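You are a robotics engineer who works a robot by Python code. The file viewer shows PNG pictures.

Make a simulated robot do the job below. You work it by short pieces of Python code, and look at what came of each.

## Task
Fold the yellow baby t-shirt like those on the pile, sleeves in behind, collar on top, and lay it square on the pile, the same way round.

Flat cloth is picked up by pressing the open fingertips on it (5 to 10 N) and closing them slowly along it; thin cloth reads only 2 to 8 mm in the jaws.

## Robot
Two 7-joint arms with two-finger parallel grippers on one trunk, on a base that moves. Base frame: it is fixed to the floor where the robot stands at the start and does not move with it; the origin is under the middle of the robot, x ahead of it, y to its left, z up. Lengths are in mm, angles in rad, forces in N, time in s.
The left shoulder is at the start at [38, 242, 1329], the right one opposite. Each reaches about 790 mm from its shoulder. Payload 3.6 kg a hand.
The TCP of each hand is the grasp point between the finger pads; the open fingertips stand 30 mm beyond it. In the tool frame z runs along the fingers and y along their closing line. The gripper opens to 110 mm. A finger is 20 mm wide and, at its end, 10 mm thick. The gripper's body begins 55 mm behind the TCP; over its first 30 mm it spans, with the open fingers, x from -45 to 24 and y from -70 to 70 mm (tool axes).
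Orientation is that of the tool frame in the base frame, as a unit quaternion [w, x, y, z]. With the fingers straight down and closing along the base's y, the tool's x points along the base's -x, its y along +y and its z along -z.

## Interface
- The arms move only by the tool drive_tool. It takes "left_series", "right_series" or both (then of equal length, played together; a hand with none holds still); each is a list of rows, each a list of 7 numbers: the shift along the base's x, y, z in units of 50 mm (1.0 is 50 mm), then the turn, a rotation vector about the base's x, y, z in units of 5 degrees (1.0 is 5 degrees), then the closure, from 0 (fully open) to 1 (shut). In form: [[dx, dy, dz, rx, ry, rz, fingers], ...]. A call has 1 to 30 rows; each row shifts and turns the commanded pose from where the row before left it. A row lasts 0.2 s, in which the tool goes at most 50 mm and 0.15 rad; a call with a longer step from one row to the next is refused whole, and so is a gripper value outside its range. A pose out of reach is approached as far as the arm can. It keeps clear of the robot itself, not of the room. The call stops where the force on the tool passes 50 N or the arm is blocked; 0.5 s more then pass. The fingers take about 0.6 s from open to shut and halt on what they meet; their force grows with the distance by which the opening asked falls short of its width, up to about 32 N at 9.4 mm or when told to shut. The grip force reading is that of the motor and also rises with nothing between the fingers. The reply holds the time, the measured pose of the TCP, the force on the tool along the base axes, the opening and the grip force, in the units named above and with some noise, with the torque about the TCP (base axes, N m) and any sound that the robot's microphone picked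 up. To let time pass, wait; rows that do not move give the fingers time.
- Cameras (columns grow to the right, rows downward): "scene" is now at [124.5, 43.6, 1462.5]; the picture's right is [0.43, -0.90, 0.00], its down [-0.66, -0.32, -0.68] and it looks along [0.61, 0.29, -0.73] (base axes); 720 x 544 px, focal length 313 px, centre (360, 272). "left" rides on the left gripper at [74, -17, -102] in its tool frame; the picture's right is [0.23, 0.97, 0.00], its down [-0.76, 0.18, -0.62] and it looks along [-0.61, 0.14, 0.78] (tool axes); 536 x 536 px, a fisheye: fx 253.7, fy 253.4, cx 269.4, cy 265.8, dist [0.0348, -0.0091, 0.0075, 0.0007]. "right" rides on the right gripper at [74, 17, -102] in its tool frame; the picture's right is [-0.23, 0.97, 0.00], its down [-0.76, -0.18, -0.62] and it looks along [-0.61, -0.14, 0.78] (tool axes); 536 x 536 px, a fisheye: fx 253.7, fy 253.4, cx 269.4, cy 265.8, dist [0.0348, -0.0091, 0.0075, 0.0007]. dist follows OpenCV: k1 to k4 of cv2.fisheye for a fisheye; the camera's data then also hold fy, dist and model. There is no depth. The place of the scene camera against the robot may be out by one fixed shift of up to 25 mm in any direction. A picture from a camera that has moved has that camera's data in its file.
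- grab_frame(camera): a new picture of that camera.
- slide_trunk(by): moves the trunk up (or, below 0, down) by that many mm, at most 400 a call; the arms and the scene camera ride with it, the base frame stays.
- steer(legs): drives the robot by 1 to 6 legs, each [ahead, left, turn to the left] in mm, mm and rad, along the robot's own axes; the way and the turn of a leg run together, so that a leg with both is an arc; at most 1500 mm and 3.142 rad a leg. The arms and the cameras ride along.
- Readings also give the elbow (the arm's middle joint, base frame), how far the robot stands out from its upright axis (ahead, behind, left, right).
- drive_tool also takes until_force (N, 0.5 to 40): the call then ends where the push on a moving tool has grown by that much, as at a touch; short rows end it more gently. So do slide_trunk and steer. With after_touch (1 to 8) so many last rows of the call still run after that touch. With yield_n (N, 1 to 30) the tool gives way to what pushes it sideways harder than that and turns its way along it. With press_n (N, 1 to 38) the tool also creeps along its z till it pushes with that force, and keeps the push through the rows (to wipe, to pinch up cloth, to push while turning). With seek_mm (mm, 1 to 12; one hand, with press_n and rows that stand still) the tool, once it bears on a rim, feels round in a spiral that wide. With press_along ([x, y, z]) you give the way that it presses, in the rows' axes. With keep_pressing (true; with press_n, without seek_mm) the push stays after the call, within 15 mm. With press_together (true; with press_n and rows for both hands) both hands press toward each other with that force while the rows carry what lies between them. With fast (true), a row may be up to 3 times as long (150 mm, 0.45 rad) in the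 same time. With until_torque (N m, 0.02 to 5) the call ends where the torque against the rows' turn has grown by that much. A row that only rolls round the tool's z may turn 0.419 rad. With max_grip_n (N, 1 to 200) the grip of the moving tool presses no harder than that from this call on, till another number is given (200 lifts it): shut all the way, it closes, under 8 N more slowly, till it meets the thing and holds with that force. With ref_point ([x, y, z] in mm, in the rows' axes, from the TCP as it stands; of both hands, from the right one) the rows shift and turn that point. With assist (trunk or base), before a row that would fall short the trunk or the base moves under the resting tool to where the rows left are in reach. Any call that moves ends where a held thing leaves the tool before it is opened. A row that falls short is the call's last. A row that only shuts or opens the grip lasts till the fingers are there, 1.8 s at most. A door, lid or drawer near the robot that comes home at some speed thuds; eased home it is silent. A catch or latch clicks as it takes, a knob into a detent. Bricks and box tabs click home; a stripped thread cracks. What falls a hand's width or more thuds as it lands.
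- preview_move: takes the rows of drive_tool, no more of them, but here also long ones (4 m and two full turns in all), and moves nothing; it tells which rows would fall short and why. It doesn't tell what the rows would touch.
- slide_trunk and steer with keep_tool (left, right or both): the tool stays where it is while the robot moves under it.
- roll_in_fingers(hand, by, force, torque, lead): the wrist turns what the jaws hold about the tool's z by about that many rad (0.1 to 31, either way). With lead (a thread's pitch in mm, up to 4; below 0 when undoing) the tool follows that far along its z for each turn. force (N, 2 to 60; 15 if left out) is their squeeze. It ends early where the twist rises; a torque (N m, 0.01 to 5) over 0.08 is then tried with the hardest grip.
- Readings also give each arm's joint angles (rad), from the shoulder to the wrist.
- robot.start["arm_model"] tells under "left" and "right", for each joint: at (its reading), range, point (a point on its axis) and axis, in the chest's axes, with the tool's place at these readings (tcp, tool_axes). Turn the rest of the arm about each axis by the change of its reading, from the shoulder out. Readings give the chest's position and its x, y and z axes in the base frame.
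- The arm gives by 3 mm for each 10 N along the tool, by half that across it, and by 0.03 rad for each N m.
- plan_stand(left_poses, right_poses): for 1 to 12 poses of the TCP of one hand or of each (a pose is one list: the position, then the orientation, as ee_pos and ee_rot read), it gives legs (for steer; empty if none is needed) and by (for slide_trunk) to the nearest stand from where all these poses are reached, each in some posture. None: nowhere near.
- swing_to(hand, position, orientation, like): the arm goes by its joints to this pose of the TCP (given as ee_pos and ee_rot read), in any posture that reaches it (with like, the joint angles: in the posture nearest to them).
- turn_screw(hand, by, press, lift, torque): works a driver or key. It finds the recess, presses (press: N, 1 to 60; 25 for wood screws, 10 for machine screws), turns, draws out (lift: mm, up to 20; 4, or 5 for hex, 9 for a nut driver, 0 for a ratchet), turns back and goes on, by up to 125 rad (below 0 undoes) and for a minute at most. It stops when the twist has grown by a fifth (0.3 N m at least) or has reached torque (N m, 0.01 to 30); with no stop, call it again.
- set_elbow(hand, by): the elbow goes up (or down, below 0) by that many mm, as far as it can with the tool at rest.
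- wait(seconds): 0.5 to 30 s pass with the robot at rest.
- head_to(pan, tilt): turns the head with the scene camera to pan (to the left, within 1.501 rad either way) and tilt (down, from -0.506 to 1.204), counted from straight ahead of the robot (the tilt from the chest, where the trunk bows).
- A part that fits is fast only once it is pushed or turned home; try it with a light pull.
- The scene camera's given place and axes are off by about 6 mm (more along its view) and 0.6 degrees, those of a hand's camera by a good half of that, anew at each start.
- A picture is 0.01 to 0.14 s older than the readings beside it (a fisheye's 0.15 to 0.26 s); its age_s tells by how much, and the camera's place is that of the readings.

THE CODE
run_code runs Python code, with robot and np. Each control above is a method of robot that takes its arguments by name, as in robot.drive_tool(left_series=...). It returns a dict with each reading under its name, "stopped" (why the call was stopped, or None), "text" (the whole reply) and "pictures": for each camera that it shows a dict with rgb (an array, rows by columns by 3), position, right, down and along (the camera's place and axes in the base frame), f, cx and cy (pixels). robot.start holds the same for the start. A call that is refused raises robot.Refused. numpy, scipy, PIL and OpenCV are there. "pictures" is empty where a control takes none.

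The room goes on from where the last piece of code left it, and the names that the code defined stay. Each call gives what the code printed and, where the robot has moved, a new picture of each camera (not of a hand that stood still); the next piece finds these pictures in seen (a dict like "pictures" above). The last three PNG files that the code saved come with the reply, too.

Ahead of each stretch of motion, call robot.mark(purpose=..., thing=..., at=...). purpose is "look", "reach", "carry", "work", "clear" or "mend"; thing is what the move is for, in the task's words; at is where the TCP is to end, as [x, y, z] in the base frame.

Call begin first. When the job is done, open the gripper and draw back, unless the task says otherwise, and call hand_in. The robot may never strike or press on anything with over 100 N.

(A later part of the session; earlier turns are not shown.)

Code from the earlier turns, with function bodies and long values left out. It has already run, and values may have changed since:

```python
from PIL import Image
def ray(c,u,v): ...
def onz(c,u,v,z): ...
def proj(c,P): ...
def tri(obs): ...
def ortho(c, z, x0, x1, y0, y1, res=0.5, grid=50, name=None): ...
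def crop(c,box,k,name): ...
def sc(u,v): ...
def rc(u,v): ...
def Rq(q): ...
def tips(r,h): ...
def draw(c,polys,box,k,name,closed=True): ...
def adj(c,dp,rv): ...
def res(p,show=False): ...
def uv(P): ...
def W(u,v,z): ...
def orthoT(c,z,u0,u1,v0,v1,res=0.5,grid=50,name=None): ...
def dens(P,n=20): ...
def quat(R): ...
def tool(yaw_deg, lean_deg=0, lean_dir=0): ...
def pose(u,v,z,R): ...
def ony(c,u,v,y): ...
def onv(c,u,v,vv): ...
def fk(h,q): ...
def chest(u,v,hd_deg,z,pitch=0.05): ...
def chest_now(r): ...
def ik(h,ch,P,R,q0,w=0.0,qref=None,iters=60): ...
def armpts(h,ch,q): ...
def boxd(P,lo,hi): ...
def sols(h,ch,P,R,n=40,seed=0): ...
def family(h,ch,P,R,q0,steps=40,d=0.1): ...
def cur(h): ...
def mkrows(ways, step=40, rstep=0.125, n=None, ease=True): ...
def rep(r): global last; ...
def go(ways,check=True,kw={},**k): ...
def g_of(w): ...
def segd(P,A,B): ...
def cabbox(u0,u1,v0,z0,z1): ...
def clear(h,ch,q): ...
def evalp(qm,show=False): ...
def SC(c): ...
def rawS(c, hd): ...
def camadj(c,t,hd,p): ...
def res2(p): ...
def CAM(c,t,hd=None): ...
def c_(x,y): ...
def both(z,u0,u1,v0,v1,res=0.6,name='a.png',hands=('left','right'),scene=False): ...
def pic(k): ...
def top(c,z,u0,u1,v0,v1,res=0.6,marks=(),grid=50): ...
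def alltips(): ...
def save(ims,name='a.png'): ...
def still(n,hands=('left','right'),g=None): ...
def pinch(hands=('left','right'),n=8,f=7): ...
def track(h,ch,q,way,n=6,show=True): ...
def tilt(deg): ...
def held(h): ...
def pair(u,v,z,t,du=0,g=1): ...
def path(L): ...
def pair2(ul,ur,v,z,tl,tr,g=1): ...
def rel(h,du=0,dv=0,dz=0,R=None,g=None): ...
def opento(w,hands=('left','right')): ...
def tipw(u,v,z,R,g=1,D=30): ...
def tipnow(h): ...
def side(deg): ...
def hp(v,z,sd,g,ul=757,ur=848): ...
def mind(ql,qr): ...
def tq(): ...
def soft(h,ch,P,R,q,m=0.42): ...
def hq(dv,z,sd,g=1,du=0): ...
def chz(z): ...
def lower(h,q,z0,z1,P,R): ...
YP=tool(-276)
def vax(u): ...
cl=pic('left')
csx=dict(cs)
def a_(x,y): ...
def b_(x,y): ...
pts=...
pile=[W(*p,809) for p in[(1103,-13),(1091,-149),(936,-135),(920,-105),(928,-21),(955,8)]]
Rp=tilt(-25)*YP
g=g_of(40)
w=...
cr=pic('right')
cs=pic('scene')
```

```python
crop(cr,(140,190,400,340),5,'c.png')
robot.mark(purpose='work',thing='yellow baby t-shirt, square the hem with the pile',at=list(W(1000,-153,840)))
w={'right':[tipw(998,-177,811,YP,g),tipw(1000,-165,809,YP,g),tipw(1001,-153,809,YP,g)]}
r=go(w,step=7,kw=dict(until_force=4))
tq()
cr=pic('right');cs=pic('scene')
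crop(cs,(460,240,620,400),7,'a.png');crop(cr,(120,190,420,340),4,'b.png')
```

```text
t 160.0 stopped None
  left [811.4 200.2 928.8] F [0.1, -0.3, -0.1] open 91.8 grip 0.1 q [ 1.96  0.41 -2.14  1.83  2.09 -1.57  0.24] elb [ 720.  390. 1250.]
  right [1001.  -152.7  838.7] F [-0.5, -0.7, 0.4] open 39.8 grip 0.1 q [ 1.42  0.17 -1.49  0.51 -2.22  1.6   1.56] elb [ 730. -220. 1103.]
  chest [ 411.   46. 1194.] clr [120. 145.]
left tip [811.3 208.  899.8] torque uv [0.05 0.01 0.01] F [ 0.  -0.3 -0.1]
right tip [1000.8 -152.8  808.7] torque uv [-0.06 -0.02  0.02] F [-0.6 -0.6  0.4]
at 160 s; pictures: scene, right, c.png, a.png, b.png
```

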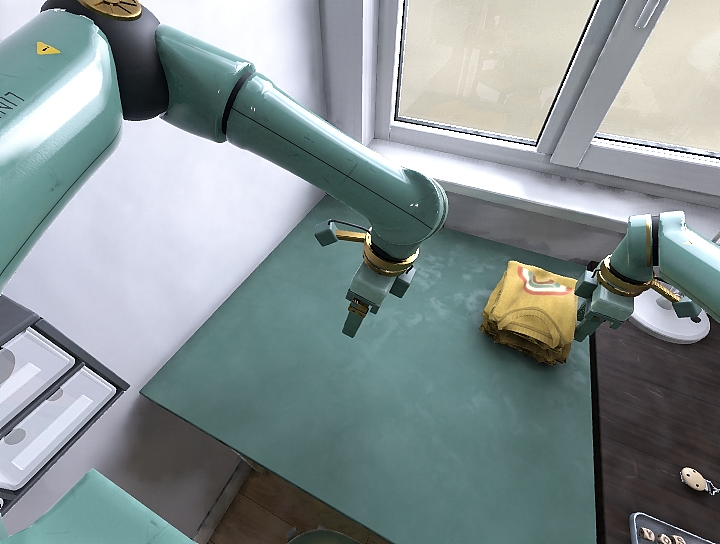

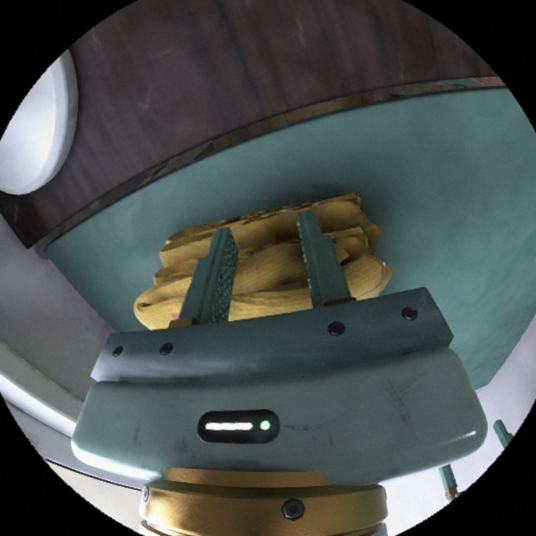

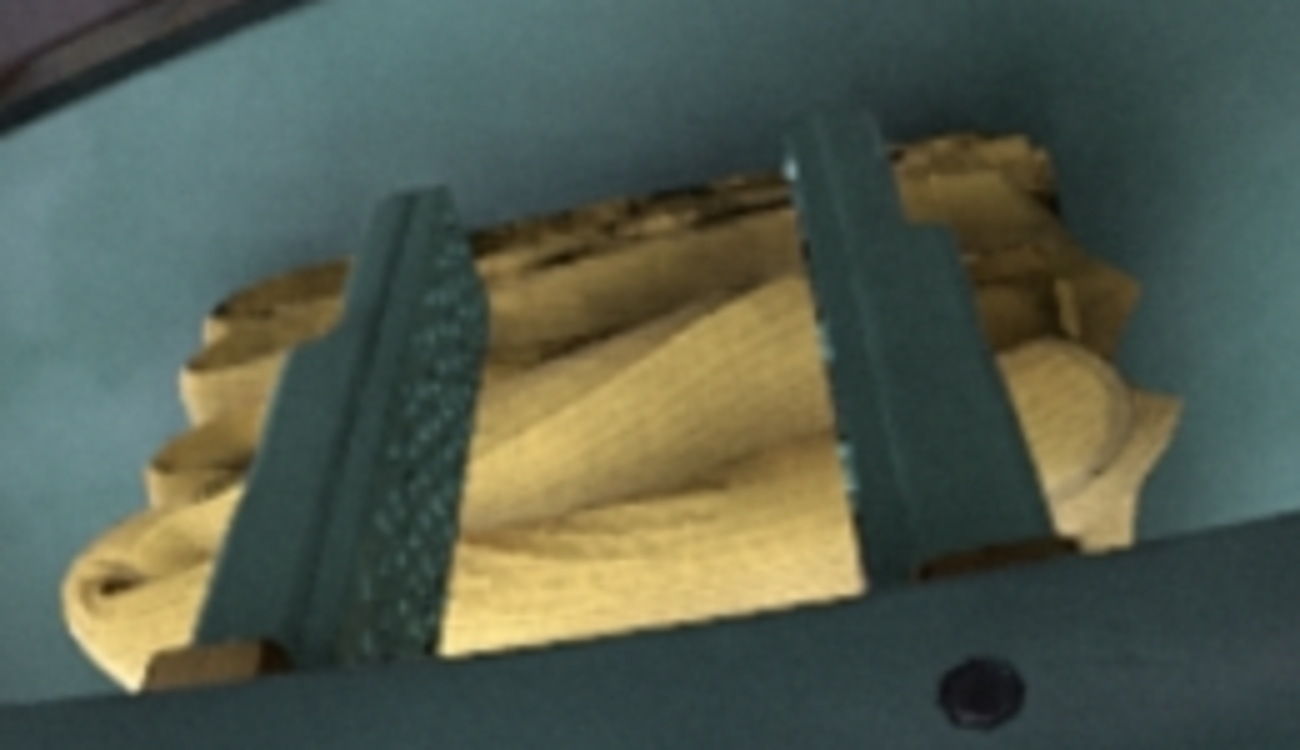

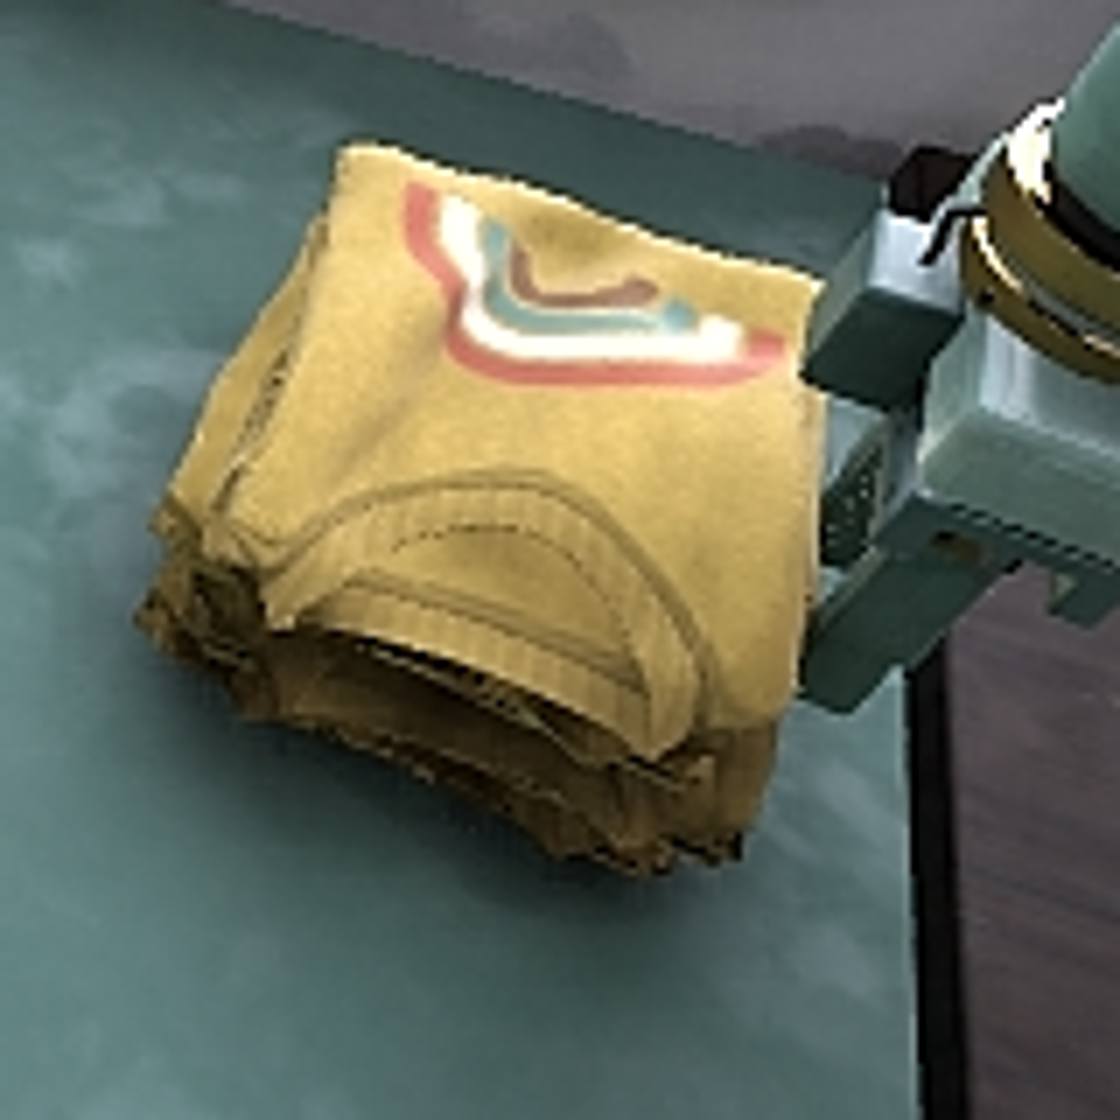

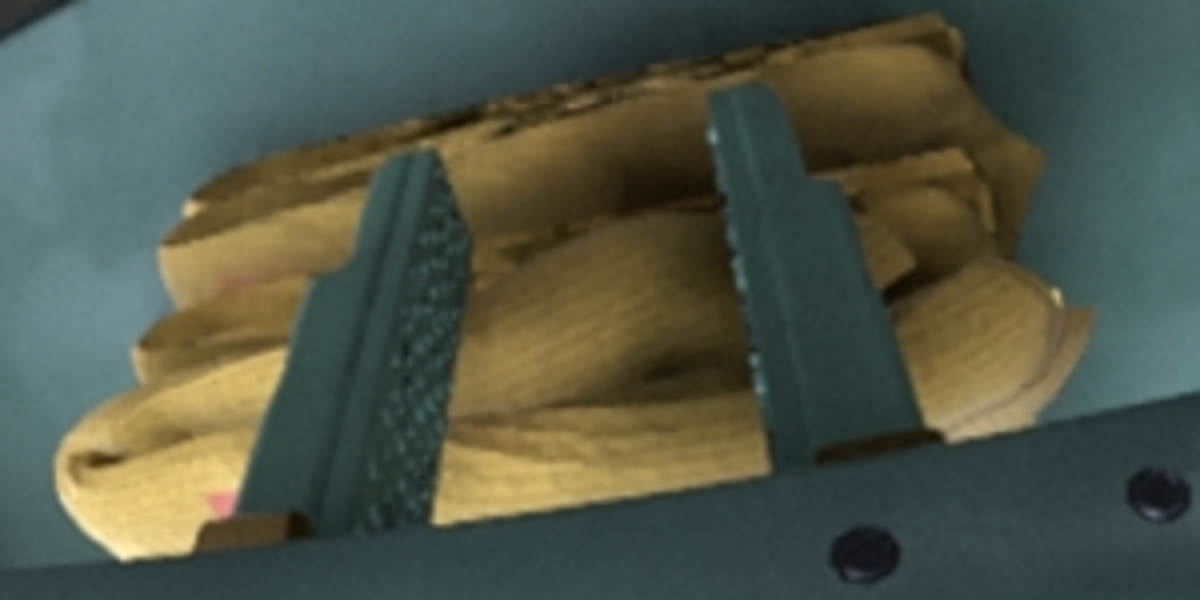

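```python
robot.mark(purpose='clear',thing='yellow baby t-shirt on the pile',at=list(W(960,-150,985)))
w={'right':[tipw(999,-175,813,YP,g),tipw(992,-182,865,YP,g_of(60)),tipw(965,-150,950,tilt(-6)*YP,0.0)]}
r=go(w,step=22)
cr=pic('right');cs=pic('scene')
csx=dict(cs);csx['position']=cs['position']+W(2,11,0)
crop(cs,(460,240,620,400),7,'a.png');save([top(c,828,860,1130,-190,50,0.45,(),25) for c in(csx,cr)],'b.png');crop(cr,(110,180,360,340),5,'c.png')
```

```text
t 162.6 stopped None
  left [811.5 200.2 928.7] F [0.1, -0.5, 0.1] open 91.8 grip 0.0 q [ 1.96  0.41 -2.14  1.83  2.09 -1.57  0.24] elb [ 720.  390. 1250.]
  right [ 961.8 -149.6  980.2] F [-0.2, 0.2, -0.1] open 110.2 grip 0.0 q [ 1.63  0.53 -1.5   1.3  -2.29  1.81  1.87] elb [ 713. -329. 1170.]
  chest [ 411.   46. 1194.] clr [120. 145.]
at 163 s; pictures: scene, right, a.png, b.png, c.png
```

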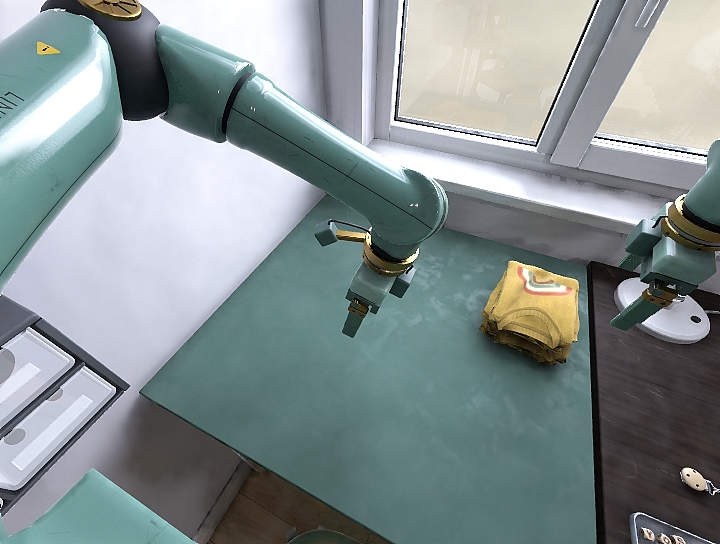

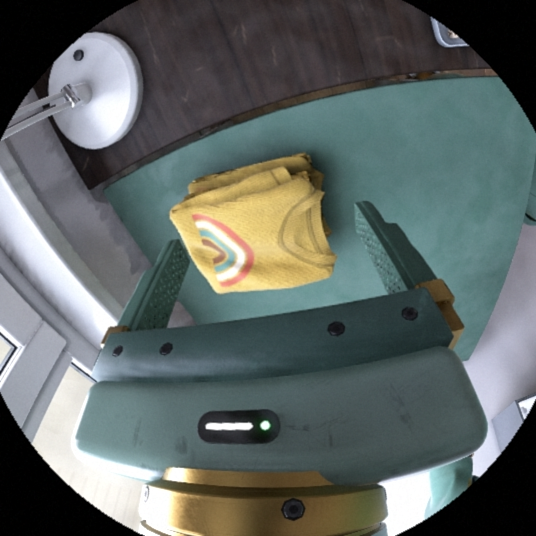

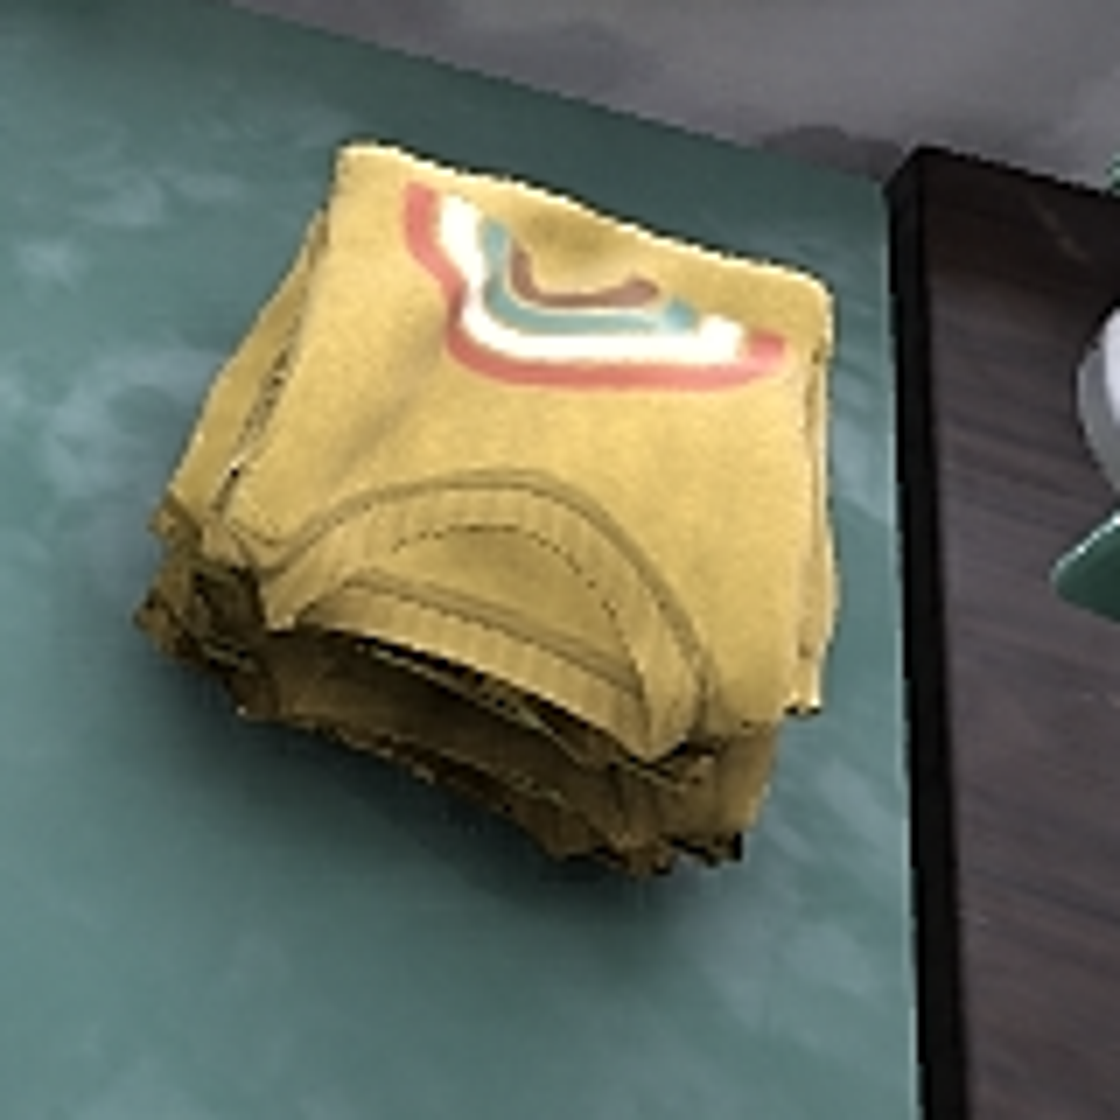

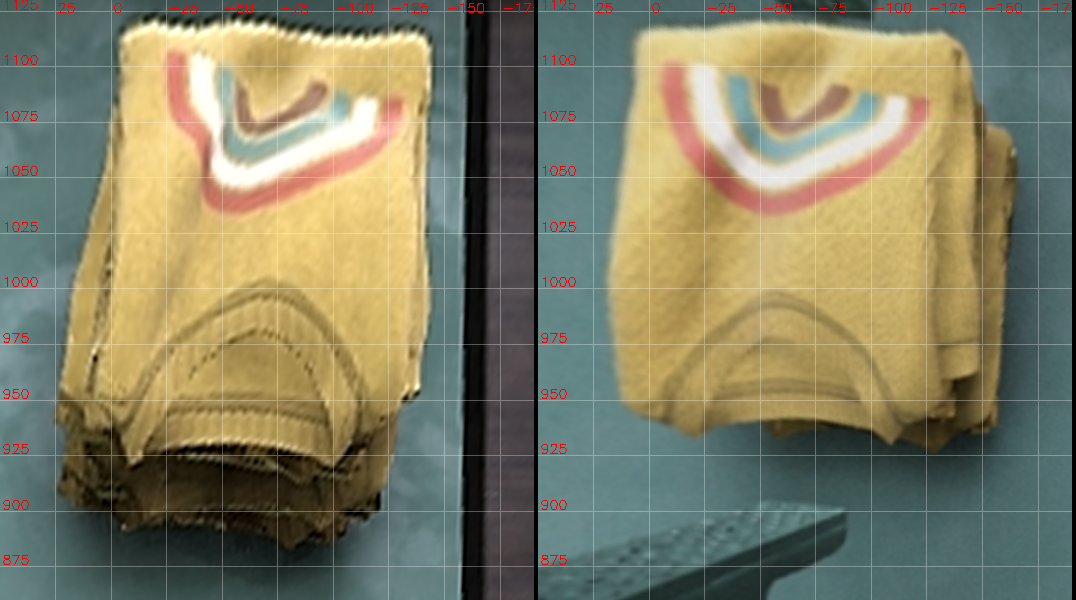

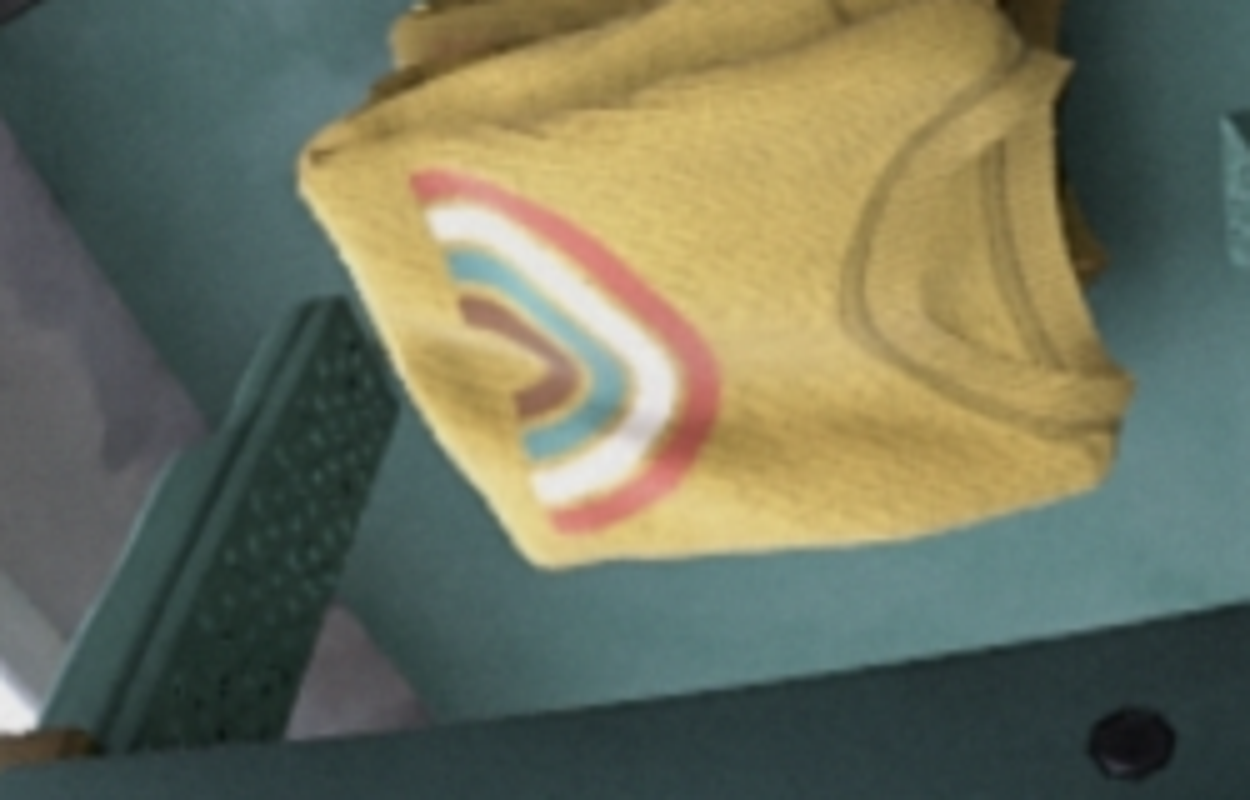

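```python
from PIL import Image
r = robot.grab_frame(camera='scene')
im = Image.fromarray(r['pictures']['scene']['rgb'])
im.resize((1440,1088), Image.LANCZOS).save('final_scene.png')
r2 = robot.grab_frame(camera='right')
im2 = Image.fromarray(r2['pictures']['right']['rgb'])
im2.resize((1072,1072), Image.LANCZOS).save('final_right.png')
print(r2['text'])
```

```text
taken
at 163 s; pictures: final_scene.png, final_right.png
```

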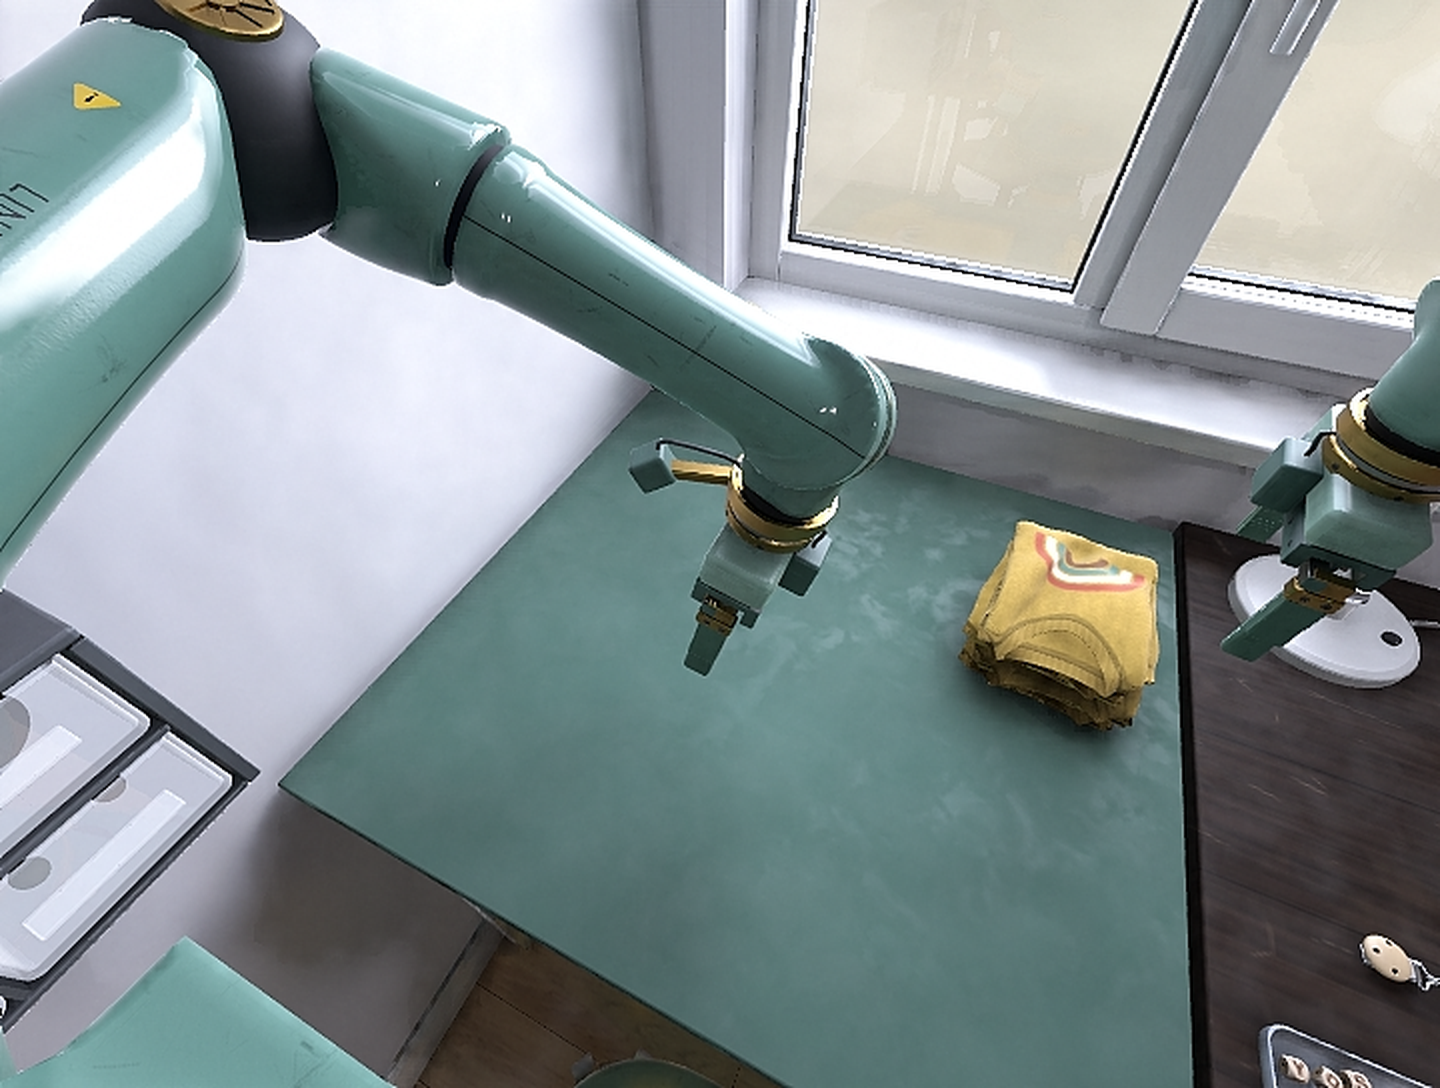

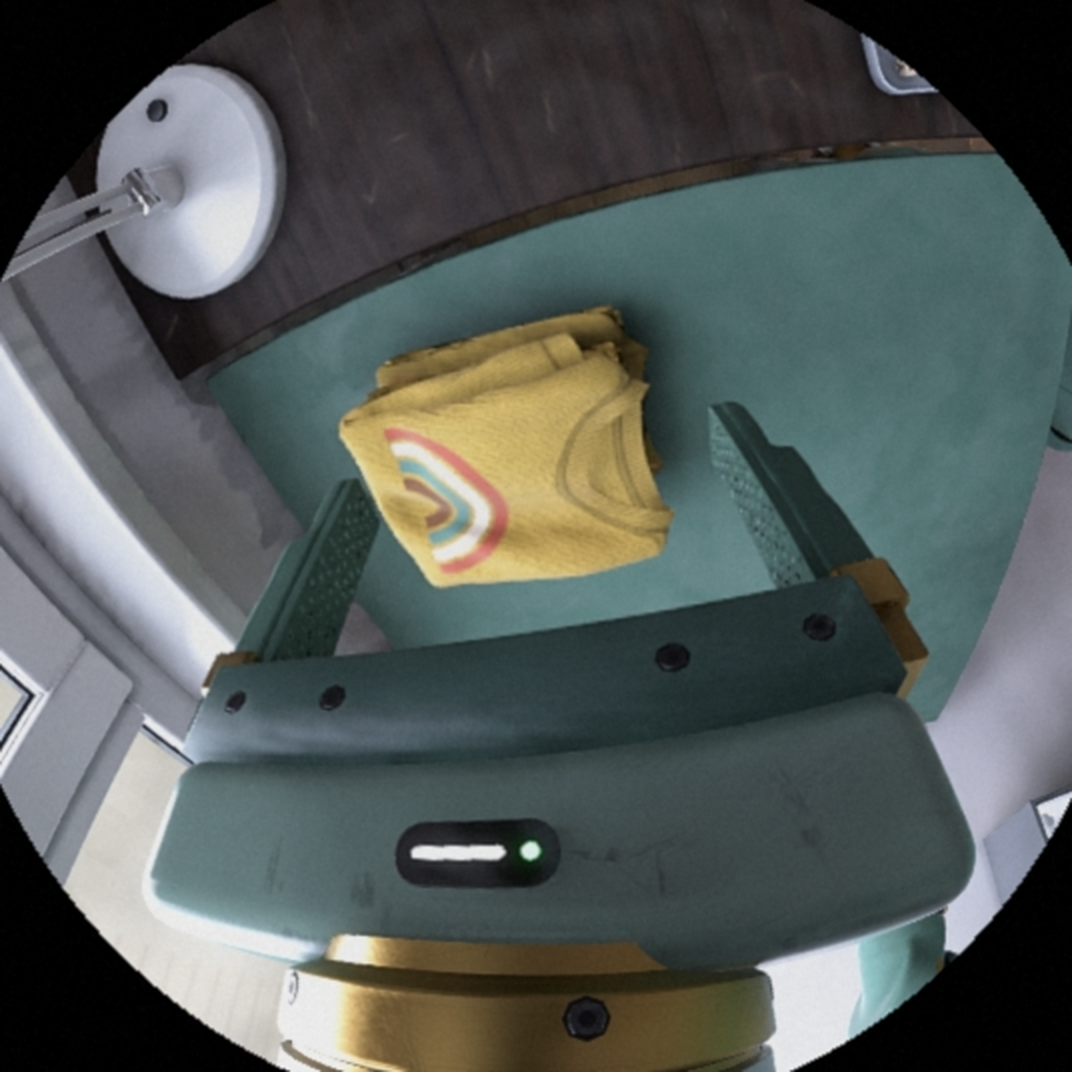

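Request:
hand_in()

```text
Handed in.
```

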